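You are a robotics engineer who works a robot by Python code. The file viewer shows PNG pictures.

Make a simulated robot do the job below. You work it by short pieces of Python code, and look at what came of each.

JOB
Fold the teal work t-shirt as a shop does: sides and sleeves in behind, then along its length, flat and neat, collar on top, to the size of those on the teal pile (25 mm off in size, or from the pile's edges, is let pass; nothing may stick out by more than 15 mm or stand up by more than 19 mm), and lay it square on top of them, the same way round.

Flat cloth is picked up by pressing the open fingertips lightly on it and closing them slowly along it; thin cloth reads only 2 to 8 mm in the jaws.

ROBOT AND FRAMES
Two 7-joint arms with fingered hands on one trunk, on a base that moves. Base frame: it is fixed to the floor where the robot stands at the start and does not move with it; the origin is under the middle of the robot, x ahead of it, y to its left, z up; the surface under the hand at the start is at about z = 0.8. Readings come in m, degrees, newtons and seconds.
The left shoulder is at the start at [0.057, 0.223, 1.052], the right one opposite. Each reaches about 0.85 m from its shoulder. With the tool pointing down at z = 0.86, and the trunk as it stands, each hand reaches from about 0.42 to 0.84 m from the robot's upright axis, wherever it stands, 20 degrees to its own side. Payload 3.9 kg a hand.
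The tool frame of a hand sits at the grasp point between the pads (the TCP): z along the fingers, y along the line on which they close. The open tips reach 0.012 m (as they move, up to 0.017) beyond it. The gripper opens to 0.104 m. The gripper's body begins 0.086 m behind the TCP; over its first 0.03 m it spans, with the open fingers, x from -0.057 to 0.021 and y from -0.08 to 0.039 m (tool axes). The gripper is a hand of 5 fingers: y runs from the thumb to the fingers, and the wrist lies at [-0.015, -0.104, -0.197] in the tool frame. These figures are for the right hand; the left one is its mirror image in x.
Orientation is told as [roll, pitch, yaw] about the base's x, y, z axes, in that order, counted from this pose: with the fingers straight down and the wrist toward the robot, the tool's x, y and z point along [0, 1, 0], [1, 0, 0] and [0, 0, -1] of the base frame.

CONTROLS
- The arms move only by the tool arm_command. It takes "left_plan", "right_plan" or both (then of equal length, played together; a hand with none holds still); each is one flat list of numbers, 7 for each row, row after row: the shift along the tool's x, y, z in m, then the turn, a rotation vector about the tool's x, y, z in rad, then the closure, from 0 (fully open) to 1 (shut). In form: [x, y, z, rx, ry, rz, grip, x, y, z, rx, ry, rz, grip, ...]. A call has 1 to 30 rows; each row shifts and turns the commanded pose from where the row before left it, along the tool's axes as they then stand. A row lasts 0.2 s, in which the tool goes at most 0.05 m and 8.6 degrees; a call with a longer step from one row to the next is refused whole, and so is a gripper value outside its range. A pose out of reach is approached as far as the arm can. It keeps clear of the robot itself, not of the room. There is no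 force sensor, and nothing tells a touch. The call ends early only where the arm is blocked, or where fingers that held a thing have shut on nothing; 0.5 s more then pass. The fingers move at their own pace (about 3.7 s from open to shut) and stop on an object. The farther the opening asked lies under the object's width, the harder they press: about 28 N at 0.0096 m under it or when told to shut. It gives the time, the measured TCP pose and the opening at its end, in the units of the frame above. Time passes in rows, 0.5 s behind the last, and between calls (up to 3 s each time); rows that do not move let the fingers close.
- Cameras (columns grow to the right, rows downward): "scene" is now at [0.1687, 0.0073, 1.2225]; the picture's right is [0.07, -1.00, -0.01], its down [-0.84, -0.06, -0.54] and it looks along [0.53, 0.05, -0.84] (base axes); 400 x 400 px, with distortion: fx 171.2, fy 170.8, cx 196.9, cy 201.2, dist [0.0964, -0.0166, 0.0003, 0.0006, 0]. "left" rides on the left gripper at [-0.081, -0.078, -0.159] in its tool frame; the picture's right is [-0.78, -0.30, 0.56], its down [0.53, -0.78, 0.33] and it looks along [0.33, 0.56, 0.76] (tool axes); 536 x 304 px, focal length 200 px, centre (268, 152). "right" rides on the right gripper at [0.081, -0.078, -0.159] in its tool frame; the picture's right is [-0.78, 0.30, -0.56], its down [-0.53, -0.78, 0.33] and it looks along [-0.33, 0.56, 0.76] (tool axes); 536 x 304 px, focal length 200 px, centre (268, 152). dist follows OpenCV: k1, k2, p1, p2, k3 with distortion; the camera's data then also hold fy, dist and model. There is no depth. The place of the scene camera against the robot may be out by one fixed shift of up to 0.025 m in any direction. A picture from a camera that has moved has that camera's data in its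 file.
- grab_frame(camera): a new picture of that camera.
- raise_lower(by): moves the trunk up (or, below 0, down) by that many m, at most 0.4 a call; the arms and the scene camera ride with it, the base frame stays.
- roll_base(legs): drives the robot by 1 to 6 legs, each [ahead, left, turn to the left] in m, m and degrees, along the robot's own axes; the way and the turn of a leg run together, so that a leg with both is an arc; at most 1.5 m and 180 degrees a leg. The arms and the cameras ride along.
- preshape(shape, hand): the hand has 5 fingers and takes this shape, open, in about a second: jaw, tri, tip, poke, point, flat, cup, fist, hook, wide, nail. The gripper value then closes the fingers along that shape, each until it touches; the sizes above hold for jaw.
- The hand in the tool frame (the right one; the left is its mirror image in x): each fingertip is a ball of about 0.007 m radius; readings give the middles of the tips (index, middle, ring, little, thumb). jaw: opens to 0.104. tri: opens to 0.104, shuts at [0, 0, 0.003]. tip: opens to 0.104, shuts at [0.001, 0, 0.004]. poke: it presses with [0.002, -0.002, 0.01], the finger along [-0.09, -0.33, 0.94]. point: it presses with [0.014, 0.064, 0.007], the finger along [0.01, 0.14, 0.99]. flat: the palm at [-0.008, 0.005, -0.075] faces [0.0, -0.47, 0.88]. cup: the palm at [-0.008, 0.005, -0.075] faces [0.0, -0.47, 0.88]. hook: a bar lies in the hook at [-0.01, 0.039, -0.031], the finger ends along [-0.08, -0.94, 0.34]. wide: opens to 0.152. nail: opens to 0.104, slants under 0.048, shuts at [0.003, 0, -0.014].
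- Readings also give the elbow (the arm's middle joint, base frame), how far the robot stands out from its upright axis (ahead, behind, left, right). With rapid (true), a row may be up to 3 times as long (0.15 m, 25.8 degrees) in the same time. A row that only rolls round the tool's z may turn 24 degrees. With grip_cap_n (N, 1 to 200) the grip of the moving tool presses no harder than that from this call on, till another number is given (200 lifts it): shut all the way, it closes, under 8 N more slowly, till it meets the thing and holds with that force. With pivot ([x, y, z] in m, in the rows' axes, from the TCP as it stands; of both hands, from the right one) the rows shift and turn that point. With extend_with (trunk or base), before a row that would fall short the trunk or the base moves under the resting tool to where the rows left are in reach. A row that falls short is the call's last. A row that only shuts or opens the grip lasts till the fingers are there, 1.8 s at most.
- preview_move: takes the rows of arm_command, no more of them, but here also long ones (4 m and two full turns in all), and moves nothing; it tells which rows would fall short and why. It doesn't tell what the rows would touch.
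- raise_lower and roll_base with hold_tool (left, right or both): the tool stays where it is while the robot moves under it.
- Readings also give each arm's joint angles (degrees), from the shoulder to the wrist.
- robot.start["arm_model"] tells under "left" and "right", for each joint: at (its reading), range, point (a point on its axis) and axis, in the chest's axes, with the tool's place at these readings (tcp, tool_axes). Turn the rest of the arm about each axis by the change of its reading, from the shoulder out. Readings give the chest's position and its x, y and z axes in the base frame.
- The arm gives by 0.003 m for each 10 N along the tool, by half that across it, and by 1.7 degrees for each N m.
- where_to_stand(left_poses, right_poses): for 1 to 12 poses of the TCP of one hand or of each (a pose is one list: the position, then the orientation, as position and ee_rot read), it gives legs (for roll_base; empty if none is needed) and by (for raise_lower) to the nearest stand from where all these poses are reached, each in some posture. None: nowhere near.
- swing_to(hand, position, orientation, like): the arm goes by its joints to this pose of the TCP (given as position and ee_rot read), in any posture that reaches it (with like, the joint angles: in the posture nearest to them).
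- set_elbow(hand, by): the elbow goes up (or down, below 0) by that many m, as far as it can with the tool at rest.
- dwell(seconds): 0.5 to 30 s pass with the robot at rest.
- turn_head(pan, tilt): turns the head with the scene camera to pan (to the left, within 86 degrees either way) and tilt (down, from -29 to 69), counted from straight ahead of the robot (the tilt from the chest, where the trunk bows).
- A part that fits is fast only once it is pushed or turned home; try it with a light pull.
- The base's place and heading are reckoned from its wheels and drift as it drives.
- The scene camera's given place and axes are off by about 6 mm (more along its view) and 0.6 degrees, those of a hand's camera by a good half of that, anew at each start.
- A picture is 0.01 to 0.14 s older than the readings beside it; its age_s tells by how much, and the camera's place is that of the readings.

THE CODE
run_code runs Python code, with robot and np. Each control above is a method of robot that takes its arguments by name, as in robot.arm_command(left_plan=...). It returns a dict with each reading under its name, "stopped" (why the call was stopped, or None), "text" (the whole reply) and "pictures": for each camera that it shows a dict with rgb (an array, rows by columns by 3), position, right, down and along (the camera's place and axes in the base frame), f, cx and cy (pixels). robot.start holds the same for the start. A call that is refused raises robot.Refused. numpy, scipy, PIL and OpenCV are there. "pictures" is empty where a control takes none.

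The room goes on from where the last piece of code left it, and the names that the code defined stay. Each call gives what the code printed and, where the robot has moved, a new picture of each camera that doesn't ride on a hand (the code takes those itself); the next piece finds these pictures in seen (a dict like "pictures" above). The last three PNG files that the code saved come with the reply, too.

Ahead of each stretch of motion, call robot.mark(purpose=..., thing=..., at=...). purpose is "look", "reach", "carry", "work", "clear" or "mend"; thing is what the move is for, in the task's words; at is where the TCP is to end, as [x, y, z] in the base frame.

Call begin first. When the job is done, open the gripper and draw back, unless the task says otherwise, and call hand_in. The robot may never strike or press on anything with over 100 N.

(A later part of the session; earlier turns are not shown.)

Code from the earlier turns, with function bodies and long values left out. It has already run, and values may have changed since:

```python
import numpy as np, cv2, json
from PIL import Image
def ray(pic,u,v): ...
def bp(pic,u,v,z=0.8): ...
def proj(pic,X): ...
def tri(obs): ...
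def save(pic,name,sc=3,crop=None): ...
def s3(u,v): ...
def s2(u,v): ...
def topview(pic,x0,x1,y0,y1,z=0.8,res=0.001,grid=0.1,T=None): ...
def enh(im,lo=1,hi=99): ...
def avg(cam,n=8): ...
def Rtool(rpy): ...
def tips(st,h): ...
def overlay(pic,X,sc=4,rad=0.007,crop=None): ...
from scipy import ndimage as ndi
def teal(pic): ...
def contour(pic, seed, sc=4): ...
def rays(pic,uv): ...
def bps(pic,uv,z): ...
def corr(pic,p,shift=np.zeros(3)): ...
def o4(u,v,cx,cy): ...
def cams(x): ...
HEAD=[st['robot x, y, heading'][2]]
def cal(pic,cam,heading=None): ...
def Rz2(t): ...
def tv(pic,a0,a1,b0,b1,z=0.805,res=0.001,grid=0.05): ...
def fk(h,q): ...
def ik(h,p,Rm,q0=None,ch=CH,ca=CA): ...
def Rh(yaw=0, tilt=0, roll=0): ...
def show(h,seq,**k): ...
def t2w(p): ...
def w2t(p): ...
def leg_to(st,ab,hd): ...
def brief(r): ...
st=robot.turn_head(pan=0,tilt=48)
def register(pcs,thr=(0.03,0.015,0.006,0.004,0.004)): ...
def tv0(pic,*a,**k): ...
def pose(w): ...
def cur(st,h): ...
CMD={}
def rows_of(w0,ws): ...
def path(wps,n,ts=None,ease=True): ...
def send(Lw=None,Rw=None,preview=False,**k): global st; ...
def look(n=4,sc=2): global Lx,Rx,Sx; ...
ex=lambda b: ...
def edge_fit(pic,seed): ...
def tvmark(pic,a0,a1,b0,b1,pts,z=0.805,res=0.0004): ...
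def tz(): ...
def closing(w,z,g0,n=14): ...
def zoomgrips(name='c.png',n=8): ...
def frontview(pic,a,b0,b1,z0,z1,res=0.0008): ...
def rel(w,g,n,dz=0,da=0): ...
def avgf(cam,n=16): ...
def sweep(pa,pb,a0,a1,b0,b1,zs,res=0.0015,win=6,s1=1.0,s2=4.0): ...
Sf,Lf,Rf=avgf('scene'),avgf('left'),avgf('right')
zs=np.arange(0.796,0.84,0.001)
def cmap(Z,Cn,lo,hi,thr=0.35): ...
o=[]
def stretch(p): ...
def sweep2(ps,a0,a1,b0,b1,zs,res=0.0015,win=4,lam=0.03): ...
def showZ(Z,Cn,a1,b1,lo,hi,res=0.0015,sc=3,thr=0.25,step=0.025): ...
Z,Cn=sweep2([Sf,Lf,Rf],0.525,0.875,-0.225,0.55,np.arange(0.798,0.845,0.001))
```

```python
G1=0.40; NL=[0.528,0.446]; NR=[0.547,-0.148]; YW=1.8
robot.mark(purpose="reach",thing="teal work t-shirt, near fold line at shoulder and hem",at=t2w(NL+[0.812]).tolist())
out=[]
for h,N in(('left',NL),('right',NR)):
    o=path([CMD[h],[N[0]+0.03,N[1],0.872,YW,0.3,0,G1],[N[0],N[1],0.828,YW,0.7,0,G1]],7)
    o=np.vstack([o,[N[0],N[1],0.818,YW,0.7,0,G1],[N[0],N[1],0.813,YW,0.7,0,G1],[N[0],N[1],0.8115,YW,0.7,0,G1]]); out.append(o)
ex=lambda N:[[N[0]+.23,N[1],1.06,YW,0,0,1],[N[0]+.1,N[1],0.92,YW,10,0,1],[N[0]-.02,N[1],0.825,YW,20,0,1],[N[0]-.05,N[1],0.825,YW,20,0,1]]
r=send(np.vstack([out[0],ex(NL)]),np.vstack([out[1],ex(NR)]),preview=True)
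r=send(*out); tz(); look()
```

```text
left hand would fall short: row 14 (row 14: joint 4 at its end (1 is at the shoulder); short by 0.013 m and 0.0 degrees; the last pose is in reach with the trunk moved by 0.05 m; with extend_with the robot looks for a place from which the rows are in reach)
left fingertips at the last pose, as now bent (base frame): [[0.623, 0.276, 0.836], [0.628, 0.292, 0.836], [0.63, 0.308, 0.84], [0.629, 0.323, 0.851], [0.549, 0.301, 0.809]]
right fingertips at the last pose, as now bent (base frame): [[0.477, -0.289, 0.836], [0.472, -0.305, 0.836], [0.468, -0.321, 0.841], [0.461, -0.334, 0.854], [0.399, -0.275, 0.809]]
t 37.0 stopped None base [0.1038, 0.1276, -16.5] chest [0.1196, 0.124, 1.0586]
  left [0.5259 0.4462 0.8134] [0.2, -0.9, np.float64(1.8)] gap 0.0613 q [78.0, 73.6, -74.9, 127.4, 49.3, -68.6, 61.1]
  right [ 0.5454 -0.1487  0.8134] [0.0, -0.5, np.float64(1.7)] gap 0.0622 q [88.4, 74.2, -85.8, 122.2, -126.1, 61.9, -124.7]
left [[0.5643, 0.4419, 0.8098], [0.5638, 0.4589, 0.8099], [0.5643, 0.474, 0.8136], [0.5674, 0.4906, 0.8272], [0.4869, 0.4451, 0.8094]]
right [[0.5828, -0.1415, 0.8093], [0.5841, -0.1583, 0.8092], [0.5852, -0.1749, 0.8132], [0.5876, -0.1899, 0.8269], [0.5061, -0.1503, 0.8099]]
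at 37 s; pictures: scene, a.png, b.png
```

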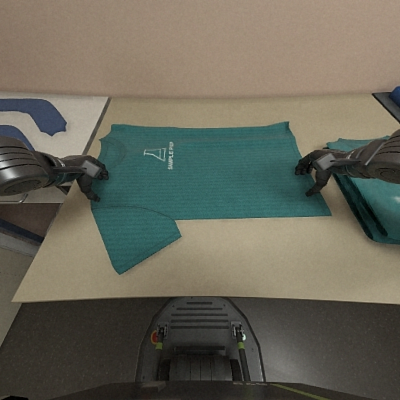

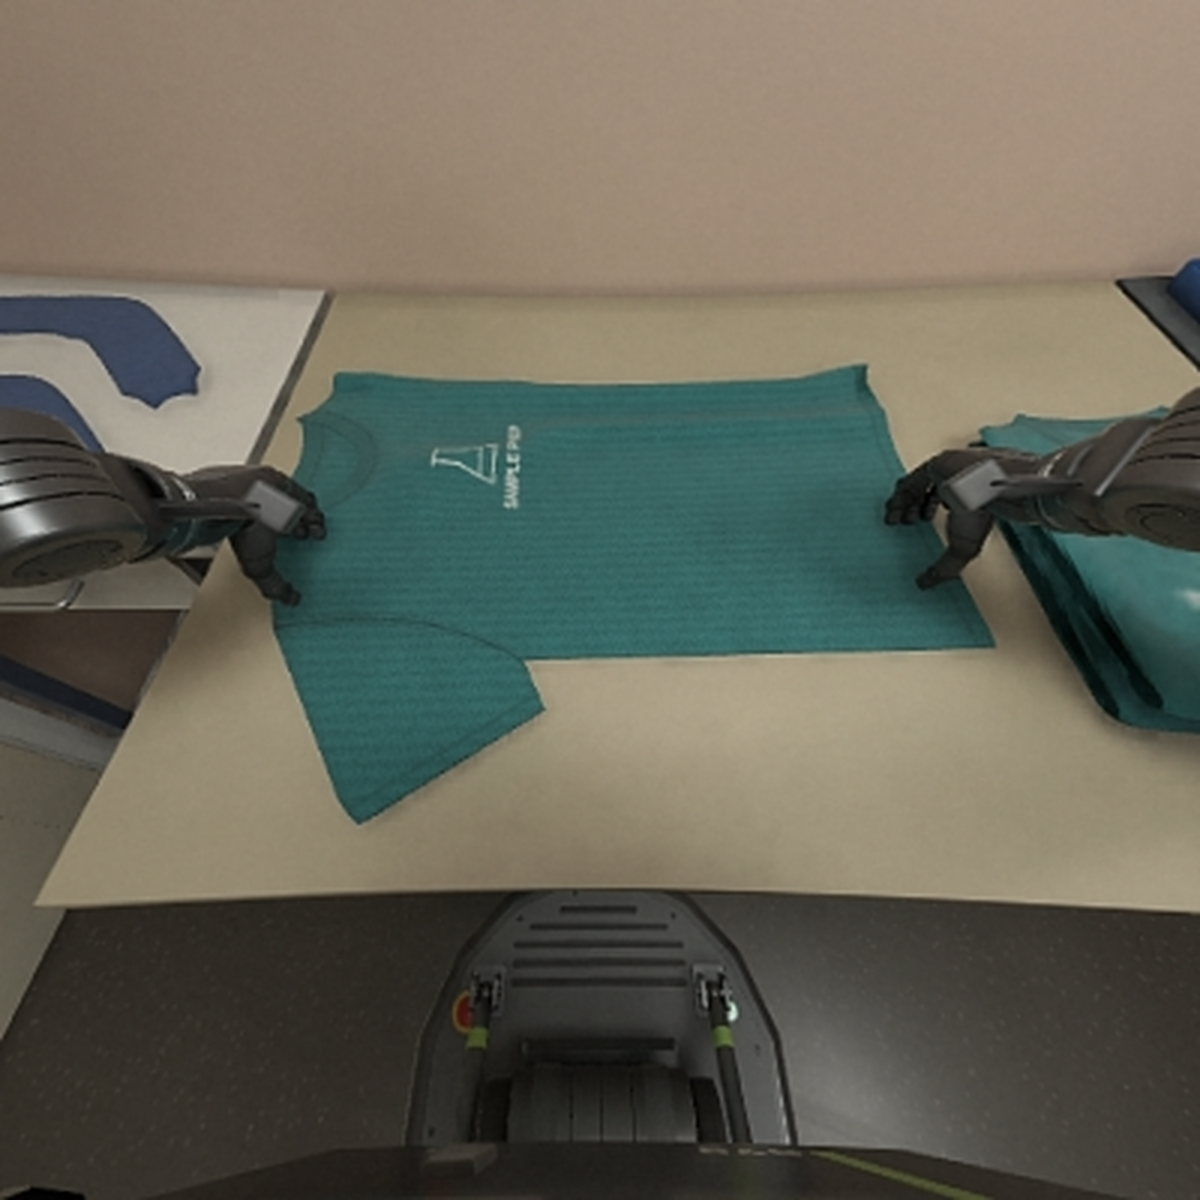

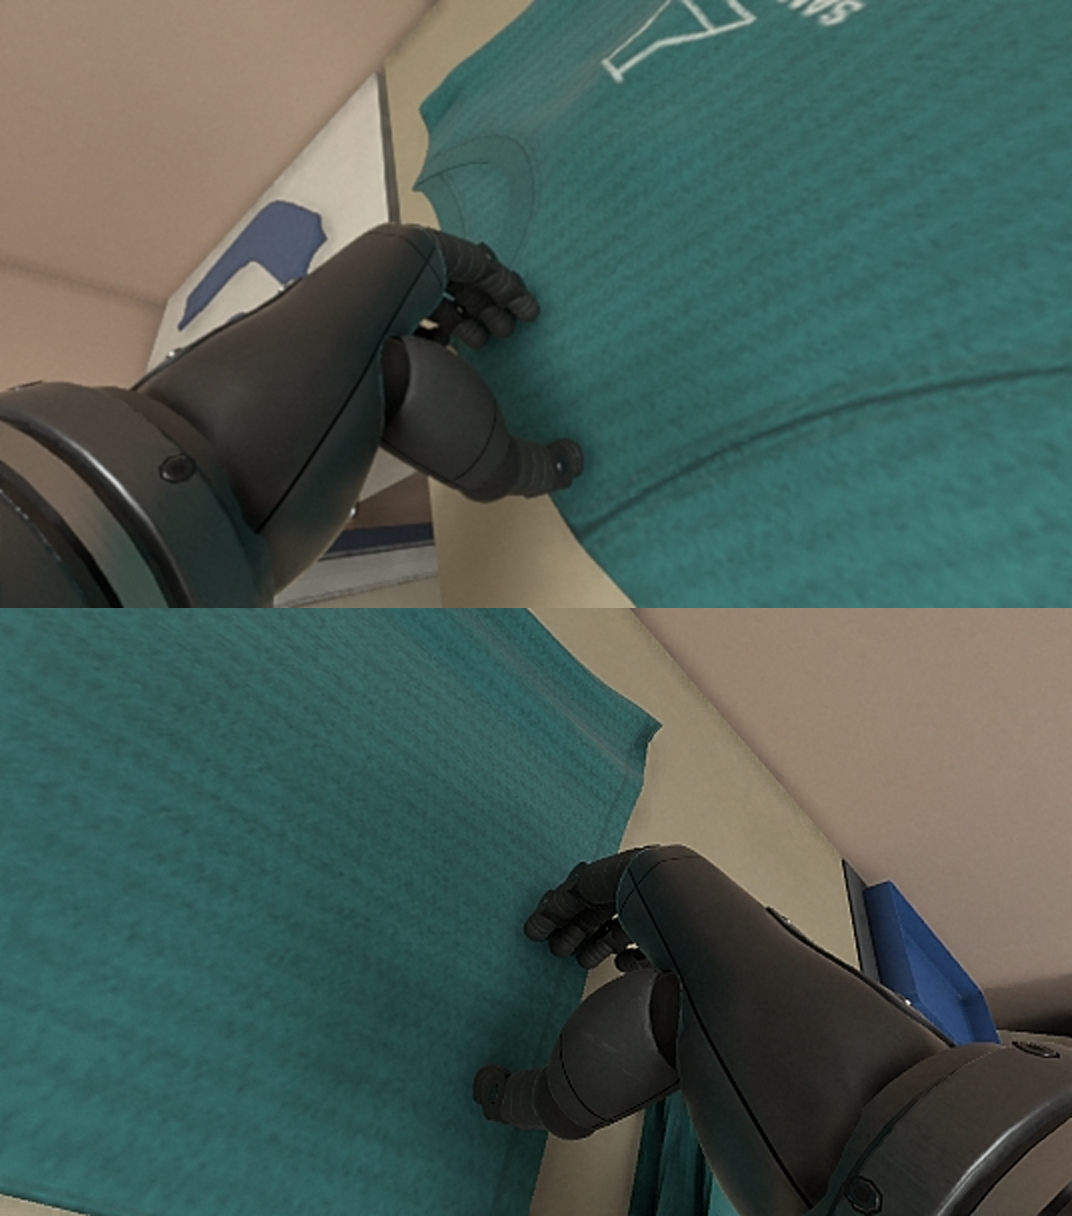

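```python
def closing2(w,z,g0,shift,n=15):
    out=[]; d=np.array([np.cos(np.radians(w[3])),np.sin(np.radians(w[3]))])
    for i in range(n+3):
        q=np.array(w,float); f=min(1,i/n); q[2]=z; q[:2]+=d*shift*min(1,f*1.1); q[6]=g0+(1-g0)*f; out.append(q)
    return np.array(out)
robot.mark(purpose="work",thing="pinch the teal t-shirt on the near fold line",at=t2w([NL[0]+0.027,NL[1],0.812]).tolist())
r=send(closing2(CMD['left'],0.811,G1,0.027),closing2(CMD['right'],0.8108,G1,0.027)); tz(); look(); Image.fromarray(tv(Sx,0.25,1.05,-0.3,0.6,res=0.0008,z=0.807)).save('c.png')
```

```text
t 41.4 stopped None base [0.1038, 0.1276, -16.5] chest [0.1194, 0.1243, 1.0588]
  left [0.5534 0.4471 0.8138] [0.1, -1.0, np.float64(1.8)] gap 0.0076 q [78.5, 70.1, -74.2, 121.6, 50.3, -68.1, 58.3]
  right [ 0.5724 -0.1468  0.8137] [0.1, -0.5, np.float64(1.7)] gap 0.0092 q [91.0, 70.4, -88.1, 116.6, -124.8, 60.7, -126.2]
left [[0.567, 0.4452, 0.8099], [0.5653, 0.4579, 0.8106], [0.5599, 0.4751, 0.8138], [0.5611, 0.4899, 0.8262], [0.5525, 0.4463, 0.8147]]
right [[0.5868, -0.1436, 0.8102], [0.587, -0.1592, 0.8099], [0.5809, -0.1746, 0.8133], [0.5839, -0.1894, 0.8256], [0.5717, -0.145, 0.8147]]
at 42 s; pictures: scene, a.png, b.png, c.png
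```

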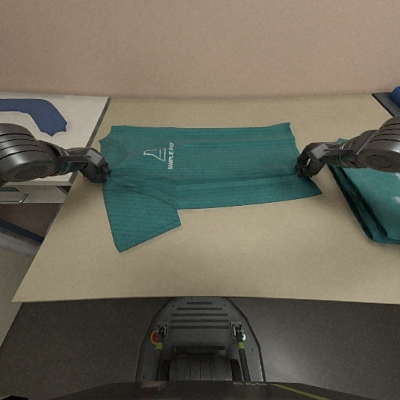

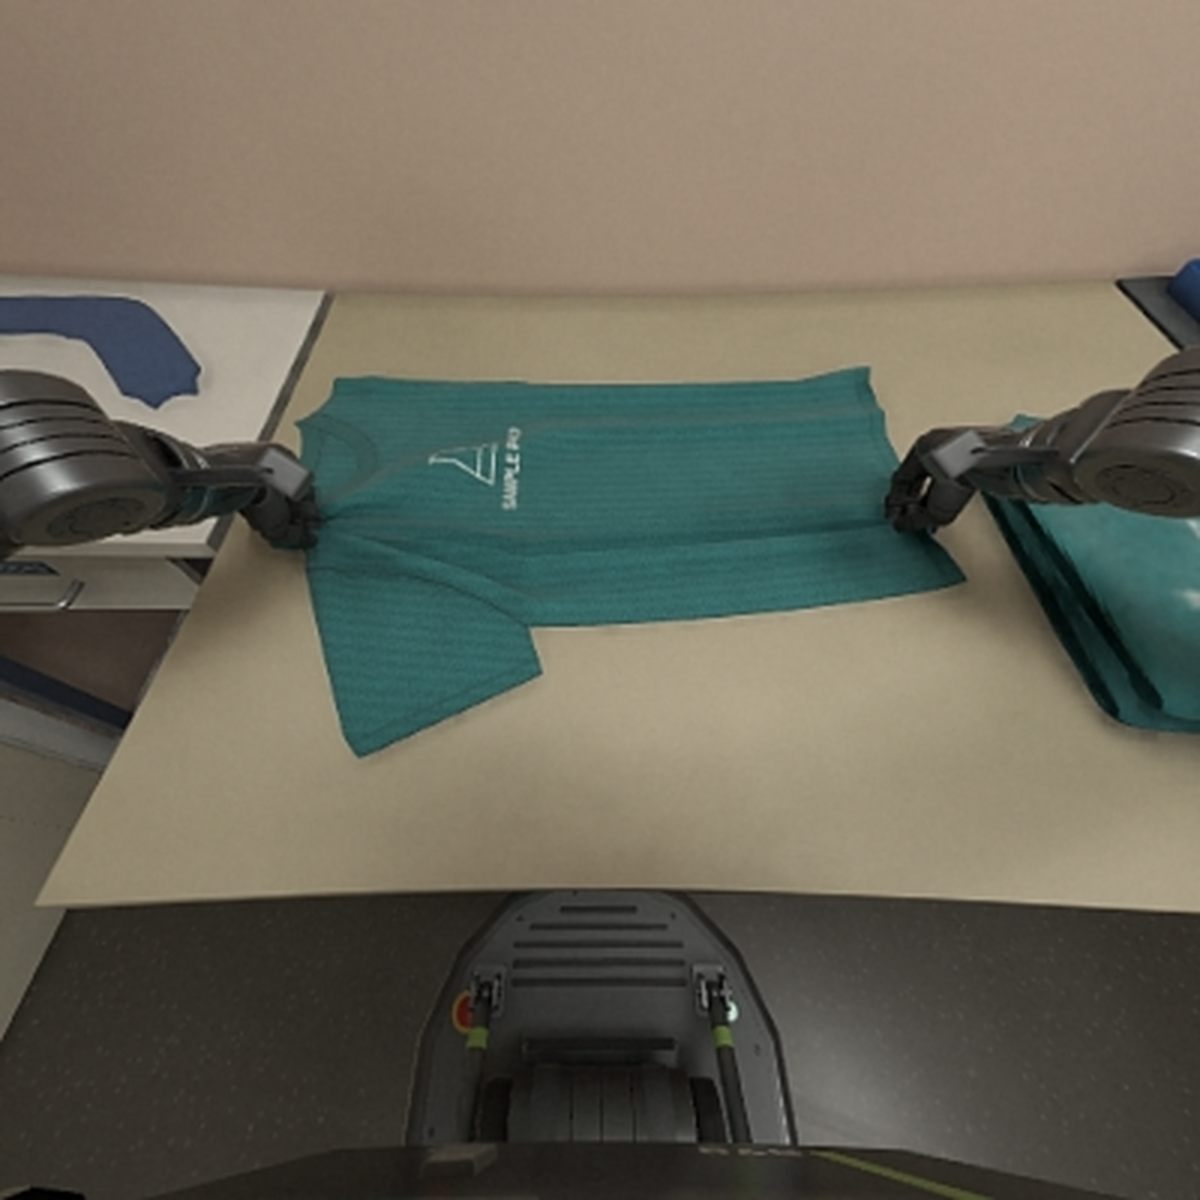

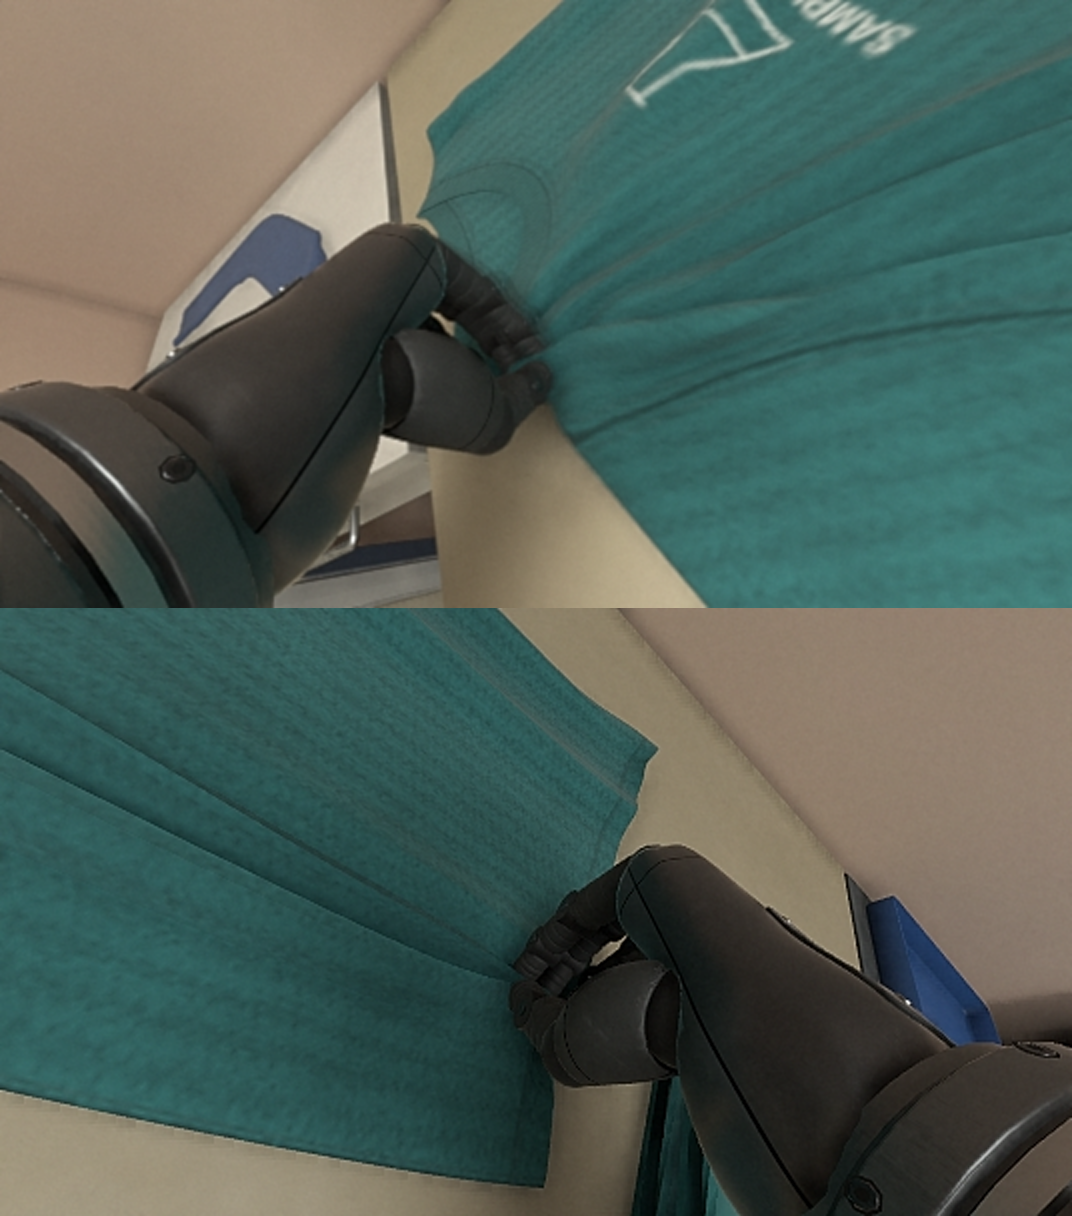

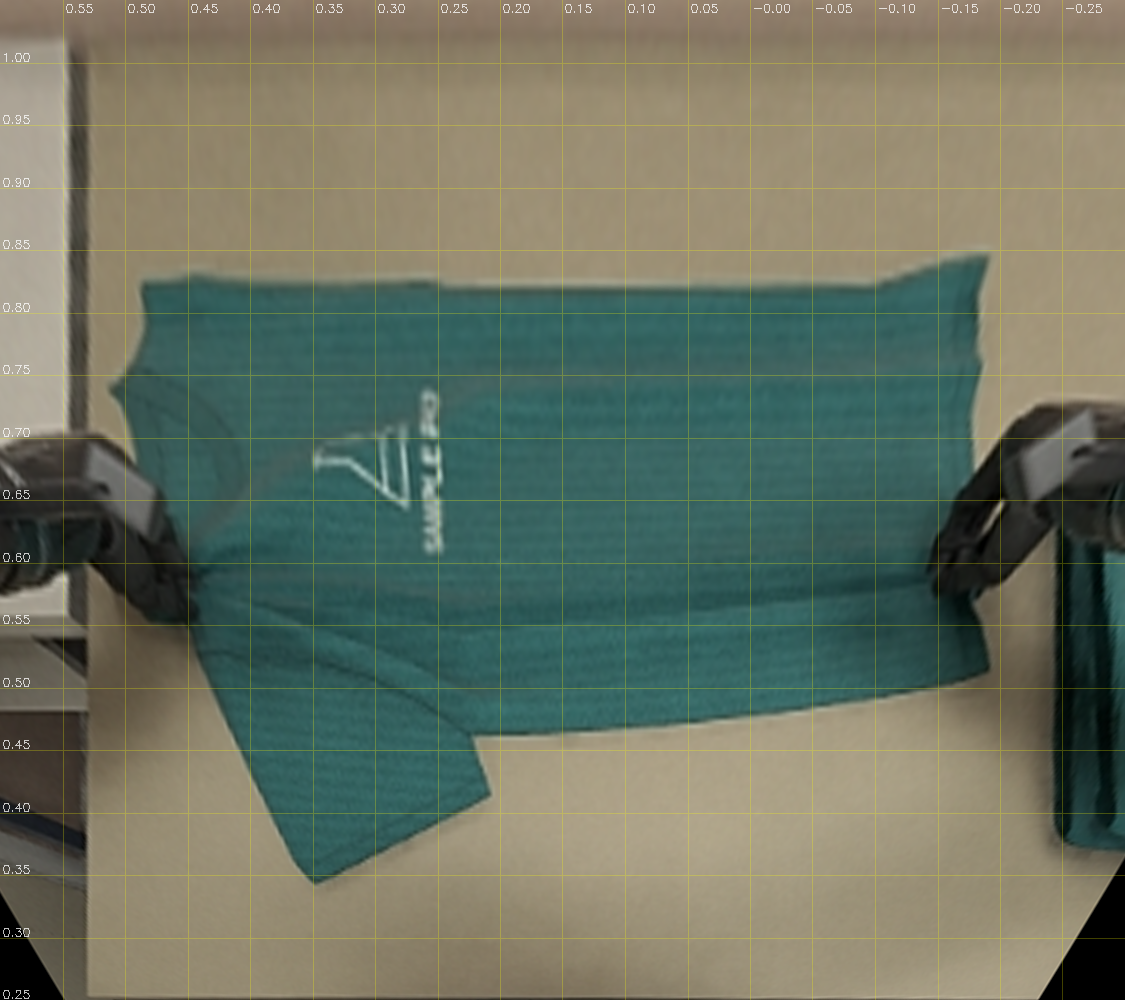

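```python
zoomgrips('c.png',12)
im=np.hstack([Sx['rgb'][140:210,70:140],Sx['rgb'][135:205,270:340]]); Image.fromarray((255*(cv2.resize(im,None,fx=10,fy=10,interpolation=cv2.INTER_CUBIC)/255.)**0.7).astype('uint8')).save('a.png')
print(st['left_fingertips'],st['right_fingertips'])
```

```text
[[-0.0024, 0.0134, 0.0041], [0.0104, 0.0121, 0.0034], [0.0278, 0.0073, 0.0002], [0.0425, 0.0092, -0.0122], [-0.0008, -0.0009, -0.0009]] [[0.0028, 0.0144, 0.0036], [-0.0128, 0.0142, 0.0039], [-0.028, 0.0076, 0.0004], [-0.0429, 0.0103, -0.0119], [0.0019, -0.0007, -0.001]]
at 42 s; pictures: c.png, a.png
```

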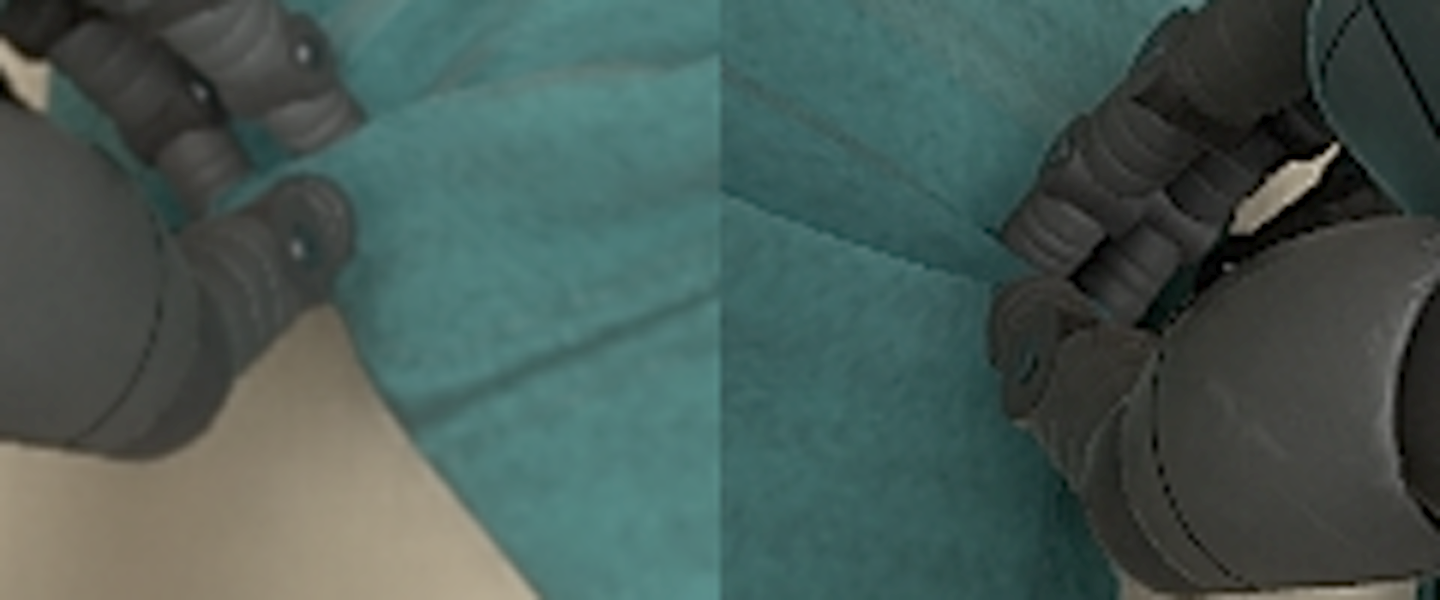

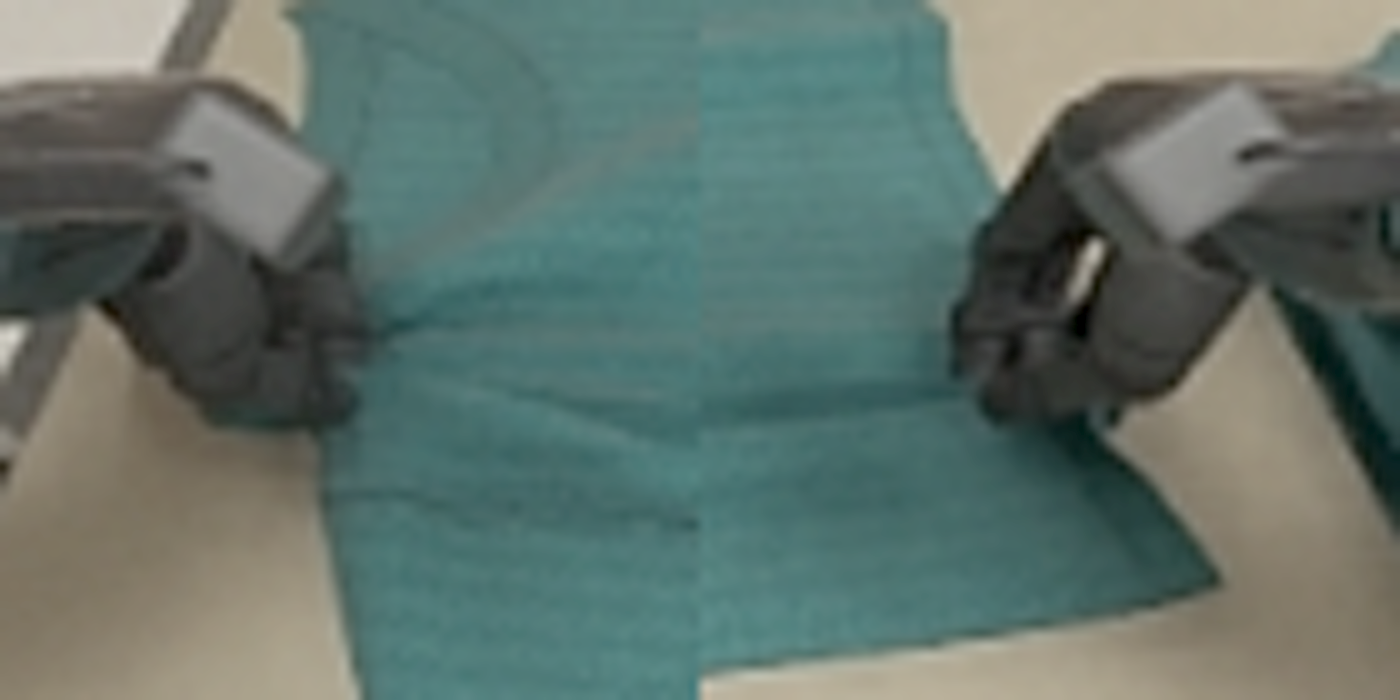

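```python
robot.mark(purpose="work",thing="fold the near side and sleeve of the teal t-shirt in behind",at=t2w([0.78,0.452,1.06]).tolist())
out=[]
for h,sg in(('left',1),('right',-1)):
    w=CMD[h]; out.append(path([w,[w[0]+0.004,w[1],0.828,YW,0,0,1],[w[0]+0.035,w[1]+0.001+sg*0.001,0.865,YW,0,0,1]],6))
r=send(*out); look(); zoomgrips('c.png',8)
```

```text
t 43.6 stopped None base [0.1038, 0.1276, -16.5] chest [0.1208, 0.1237, 1.0587]
  left [0.5886 0.4489 0.8667] [0.0, 0.0, np.float64(1.8)] gap 0.0053 q [85.0, 65.3, -70.0, 114.1, 59.0, -74.3, 51.0]
  right [ 0.6074 -0.1473  0.8661] [0.1, 0.3, np.float64(1.7)] gap 0.005 q [96.5, 65.6, -84.1, 109.1, -115.9, 66.6, -133.5]
at 44 s; pictures: scene, a.png, b.png, c.png
```

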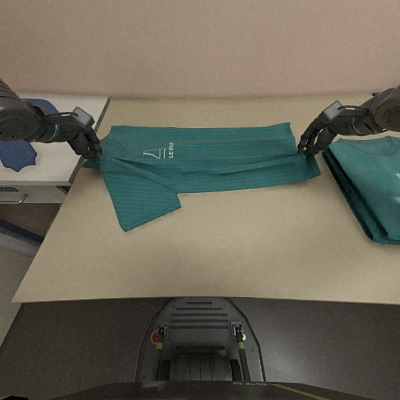

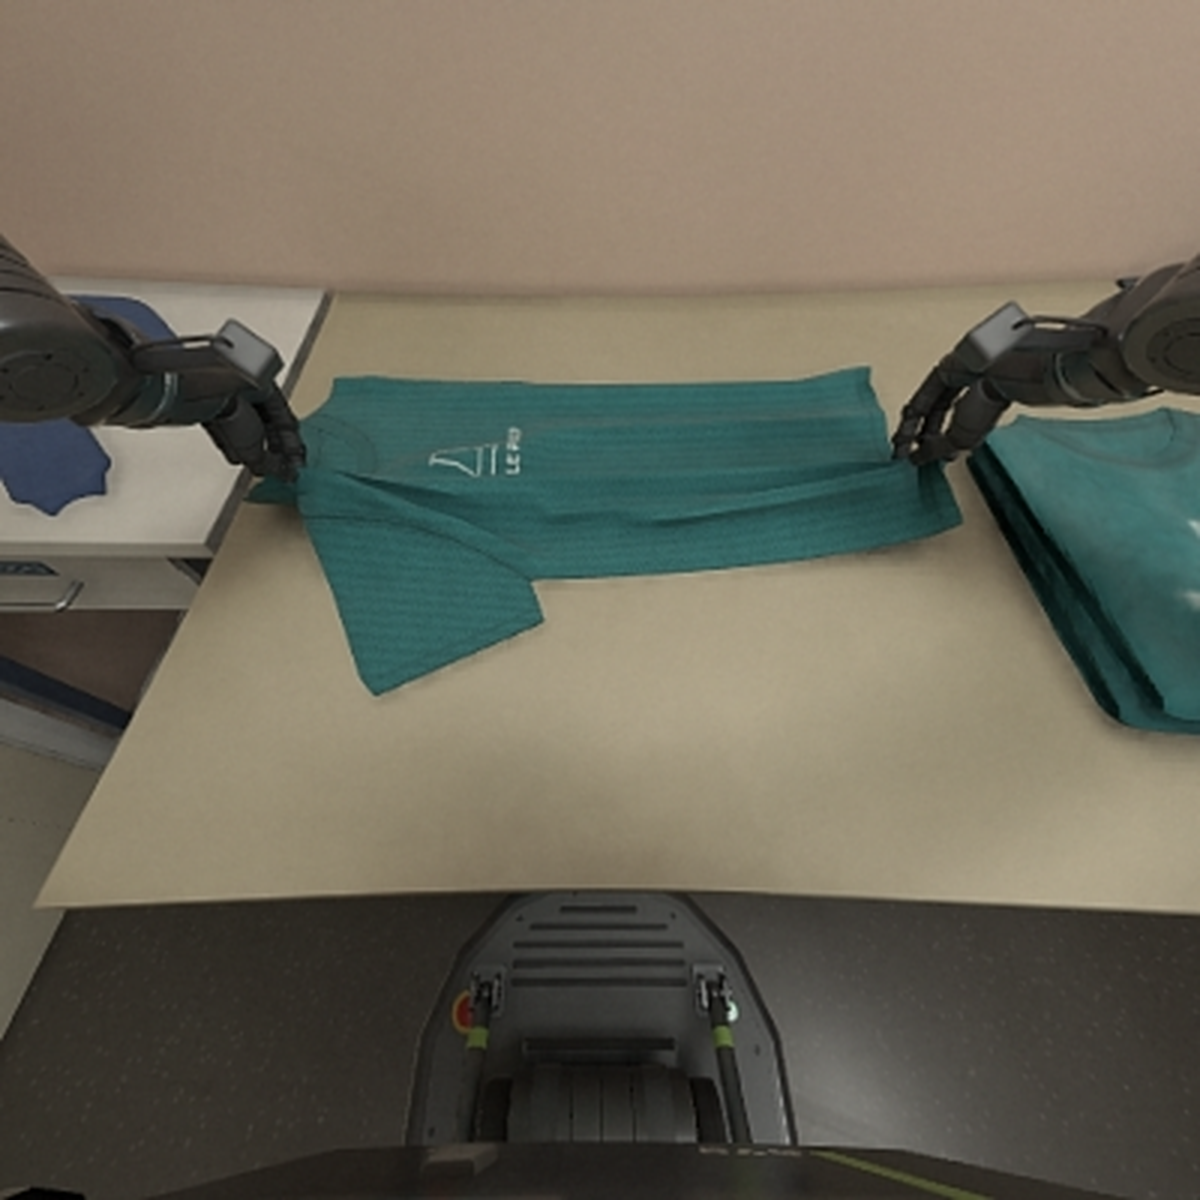

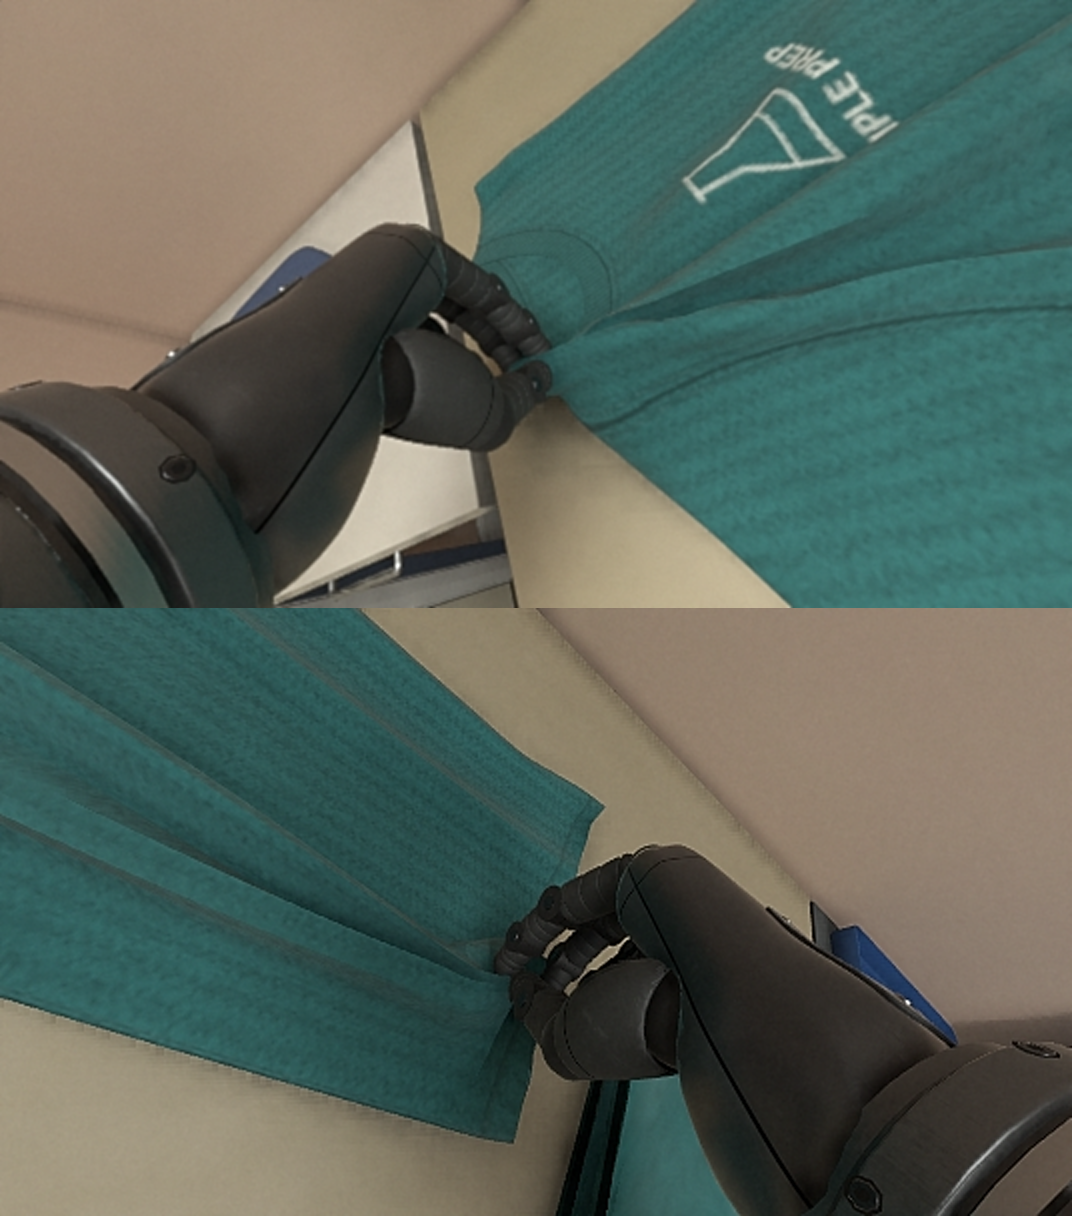

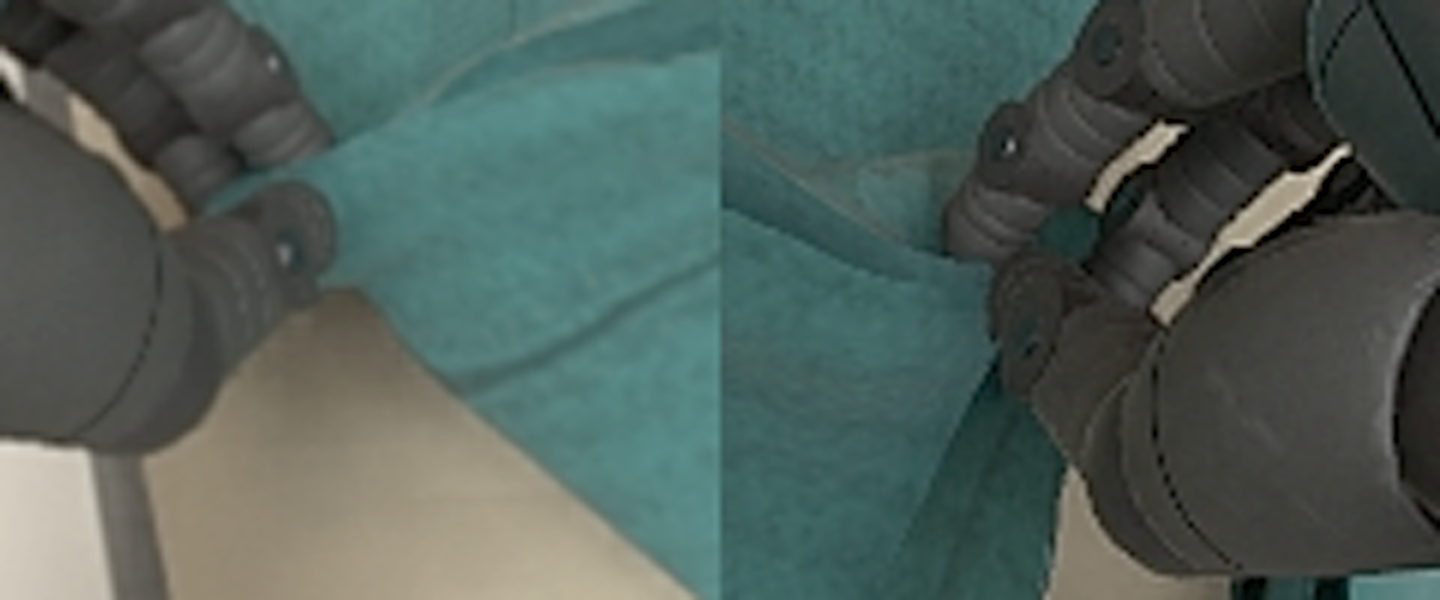

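```python
robot.mark(purpose="mend",thing="set the double pleat of the teal t-shirt down and let go",at=t2w([0.61,0.449,0.825]).tolist())
out=[]; G2=0.62
for h in('left','right'):
    w=CMD[h]; o=path([w,[w[0]+0.012,w[1],0.846,YW,0,0,1],[w[0]+0.019,w[1],0.825,YW,0,0,1]],5); e=o[-1]
    o2=rel(e,G2,6,dz=0.002); e=o2[-1]
    o3=path([e,[e[0]-0.004,e[1],0.85,YW,0,0,G2],[e[0]-0.03,e[1],0.875,YW,0,0,G2]],5)
    out.append(np.vstack([o,o2,o3]))
r=send(*out); look(); Image.fromarray(tv(Sx,0.25,1.05,-0.3,0.6,res=0.0008,z=0.807)).save('c.png')
```

```text
t 48.7 stopped None base [0.1038, 0.1276, -16.5] chest [0.1205, 0.1238, 1.0586]
  left [0.577  0.4489 0.8757] [0.1, 0.0, np.float64(1.8)] gap 0.0399 q [86.1, 66.8, -69.9, 116.5, 60.1, -75.5, 51.7]
  right [ 0.597  -0.1477  0.8756] [0.0, 0.2, np.float64(1.7)] gap 0.0393 q [96.5, 67.0, -82.4, 111.3, -115.3, 68.3, -133.2]
at 49 s; pictures: scene, a.png, b.png, c.png
```

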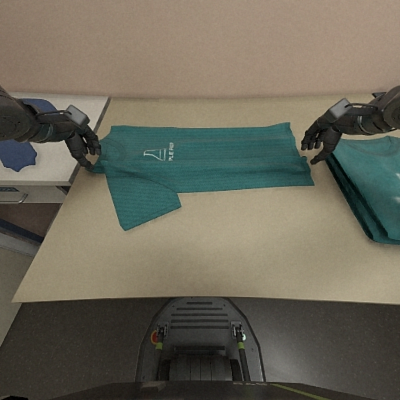

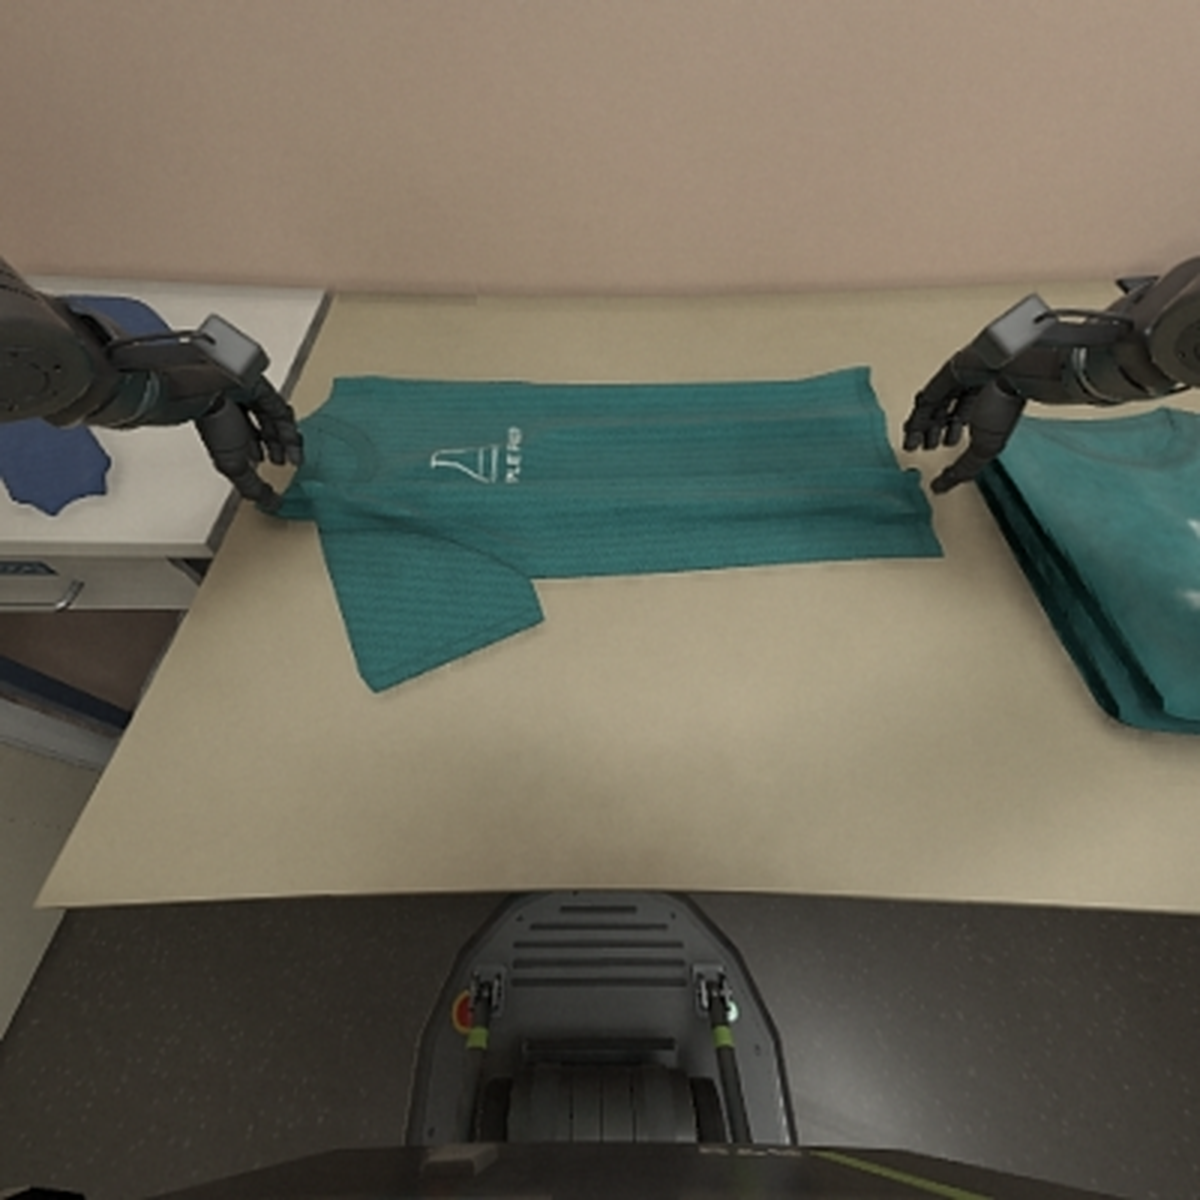

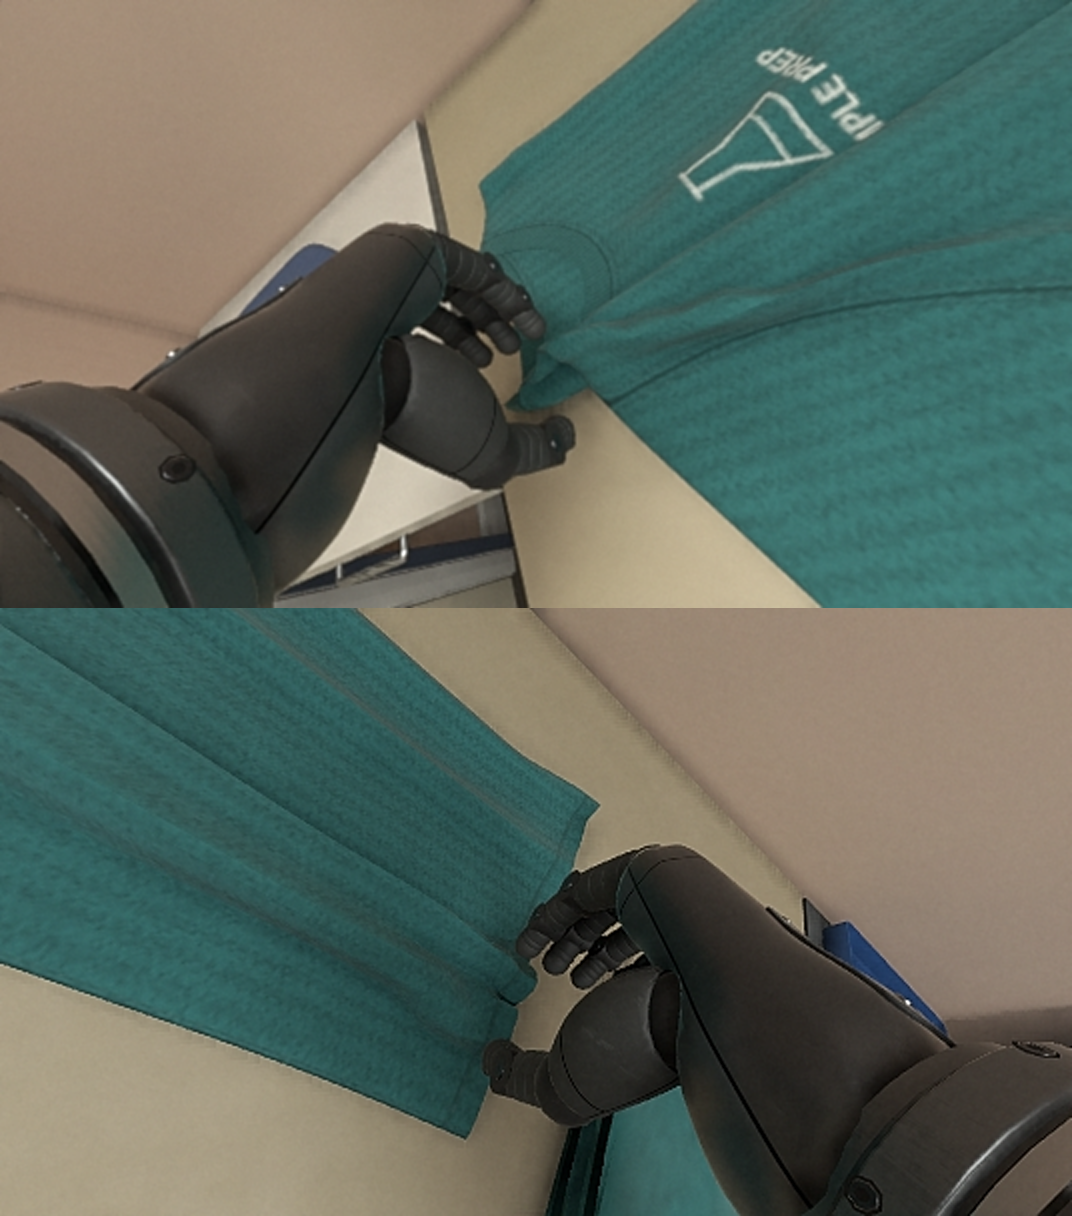

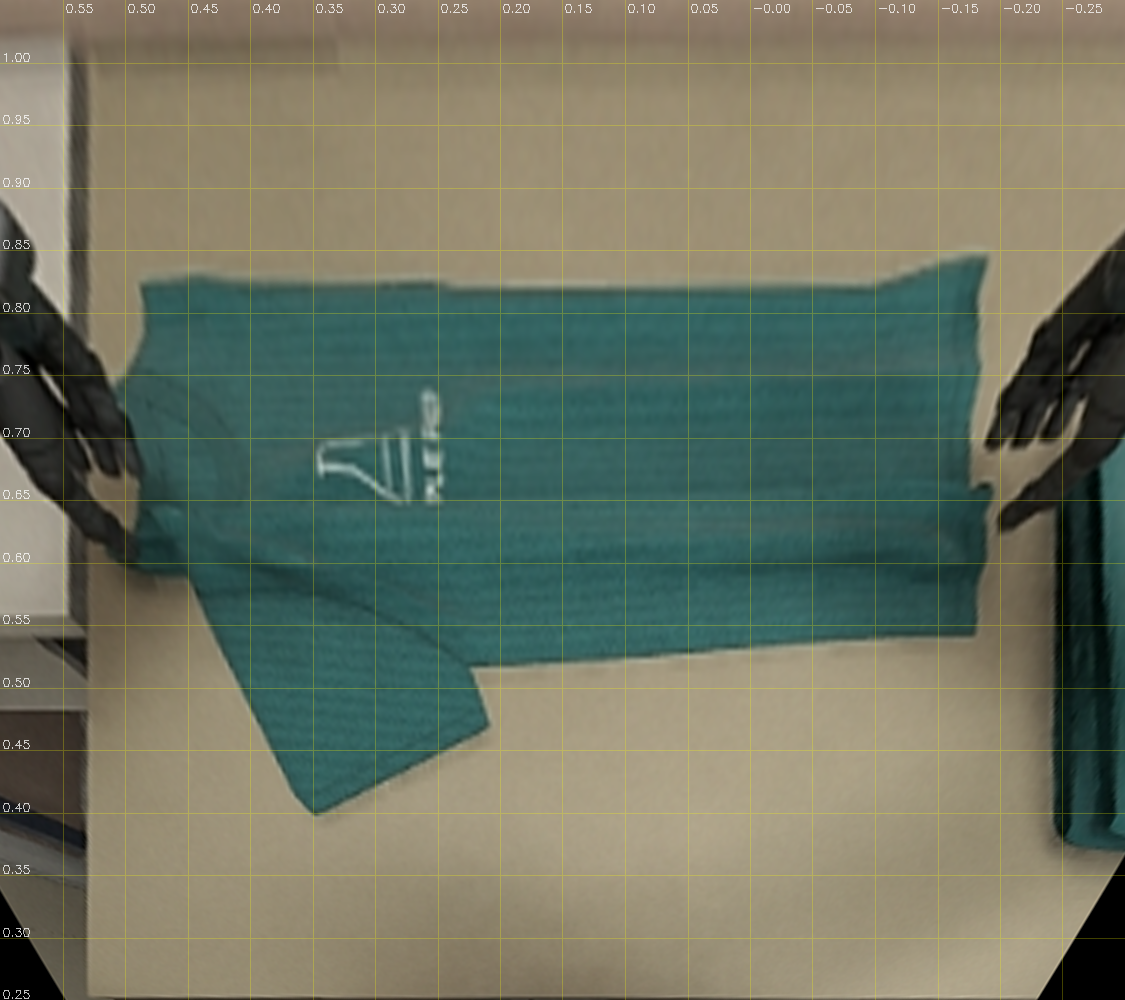

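```python
def roll(ab,hd,hold=None):
    global st
    lg=leg_to(st,ab,hd); k={'hold_tool':hold} if hold else {}
    st=robot.roll_base(legs=[lg],**k); CMD.clear(); brief(st); HEAD[0]=st['robot x, y, heading'][2]
    for h in('left','right'): CMD[h]=cur(st,h)
robot.mark(purpose="mend",thing="pull the pleat out of the teal t-shirt",at=t2w([0.487,0.37,0.812]).tolist())
roll([-0.04,0.147],0)
look(); 
G3=0.78
PL=[0.490,0.368]; PR=[0.570,-0.128]
out=[]
for h,N in(('left',PL),('right',PR)):
    o=path([CMD[h],[N[0]-0.002,N[1],0.85,0,0.3,0,G3],[N[0],N[1],0.828,0,0.7,0,G3]],6)
    out.append(np.vstack([o,[N[0],N[1],0.818,0,0.7,0,G3],[N[0],N[1],0.8125,0,0.7,0,G3]]))
ex=lambda N:[[N[0]-.105,N[1],0.8125,0,0.7,0,G3]]
r=send(np.vstack([out[0],ex(PL)]),np.vstack([out[1],ex(PR)]),preview=True)
Image.fromarray(tv(Sx,0.25,1.05,-0.3,0.6,res=0.0008,z=0.807)).save('c.png')
```

```text
t 50.5 stopped None base [0.0003, 0.153, -16.3] chest [0.021, 0.1467, 1.0586]
  left [0.4747 0.4439 0.8756] [0.1, 0.0, np.float64(2.0)] gap 0.0399 q [86.1, 66.7, -69.9, 116.4, 60.1, -75.5, 51.7]
  right [ 0.496  -0.1526  0.8755] [0.0, 0.2, np.float64(1.8)] gap 0.0393 q [96.5, 66.9, -82.4, 111.3, -115.3, 68.3, -133.3]
every row is in reach
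left fingertips at the last pose, as now bent (base frame): [[0.501, 0.229, 0.809], [0.505, 0.245, 0.809], [0.51, 0.261, 0.812], [0.516, 0.274, 0.825], [0.45, 0.25, 0.809]]
right fingertips at the last pose, as now bent (base frame): [[0.44, -0.258, 0.809], [0.436, -0.274, 0.809], [0.431, -0.291, 0.812], [0.429, -0.306, 0.826], [0.386, -0.248, 0.81]]
at 50 s; pictures: scene, a.png, b.png, c.png
```

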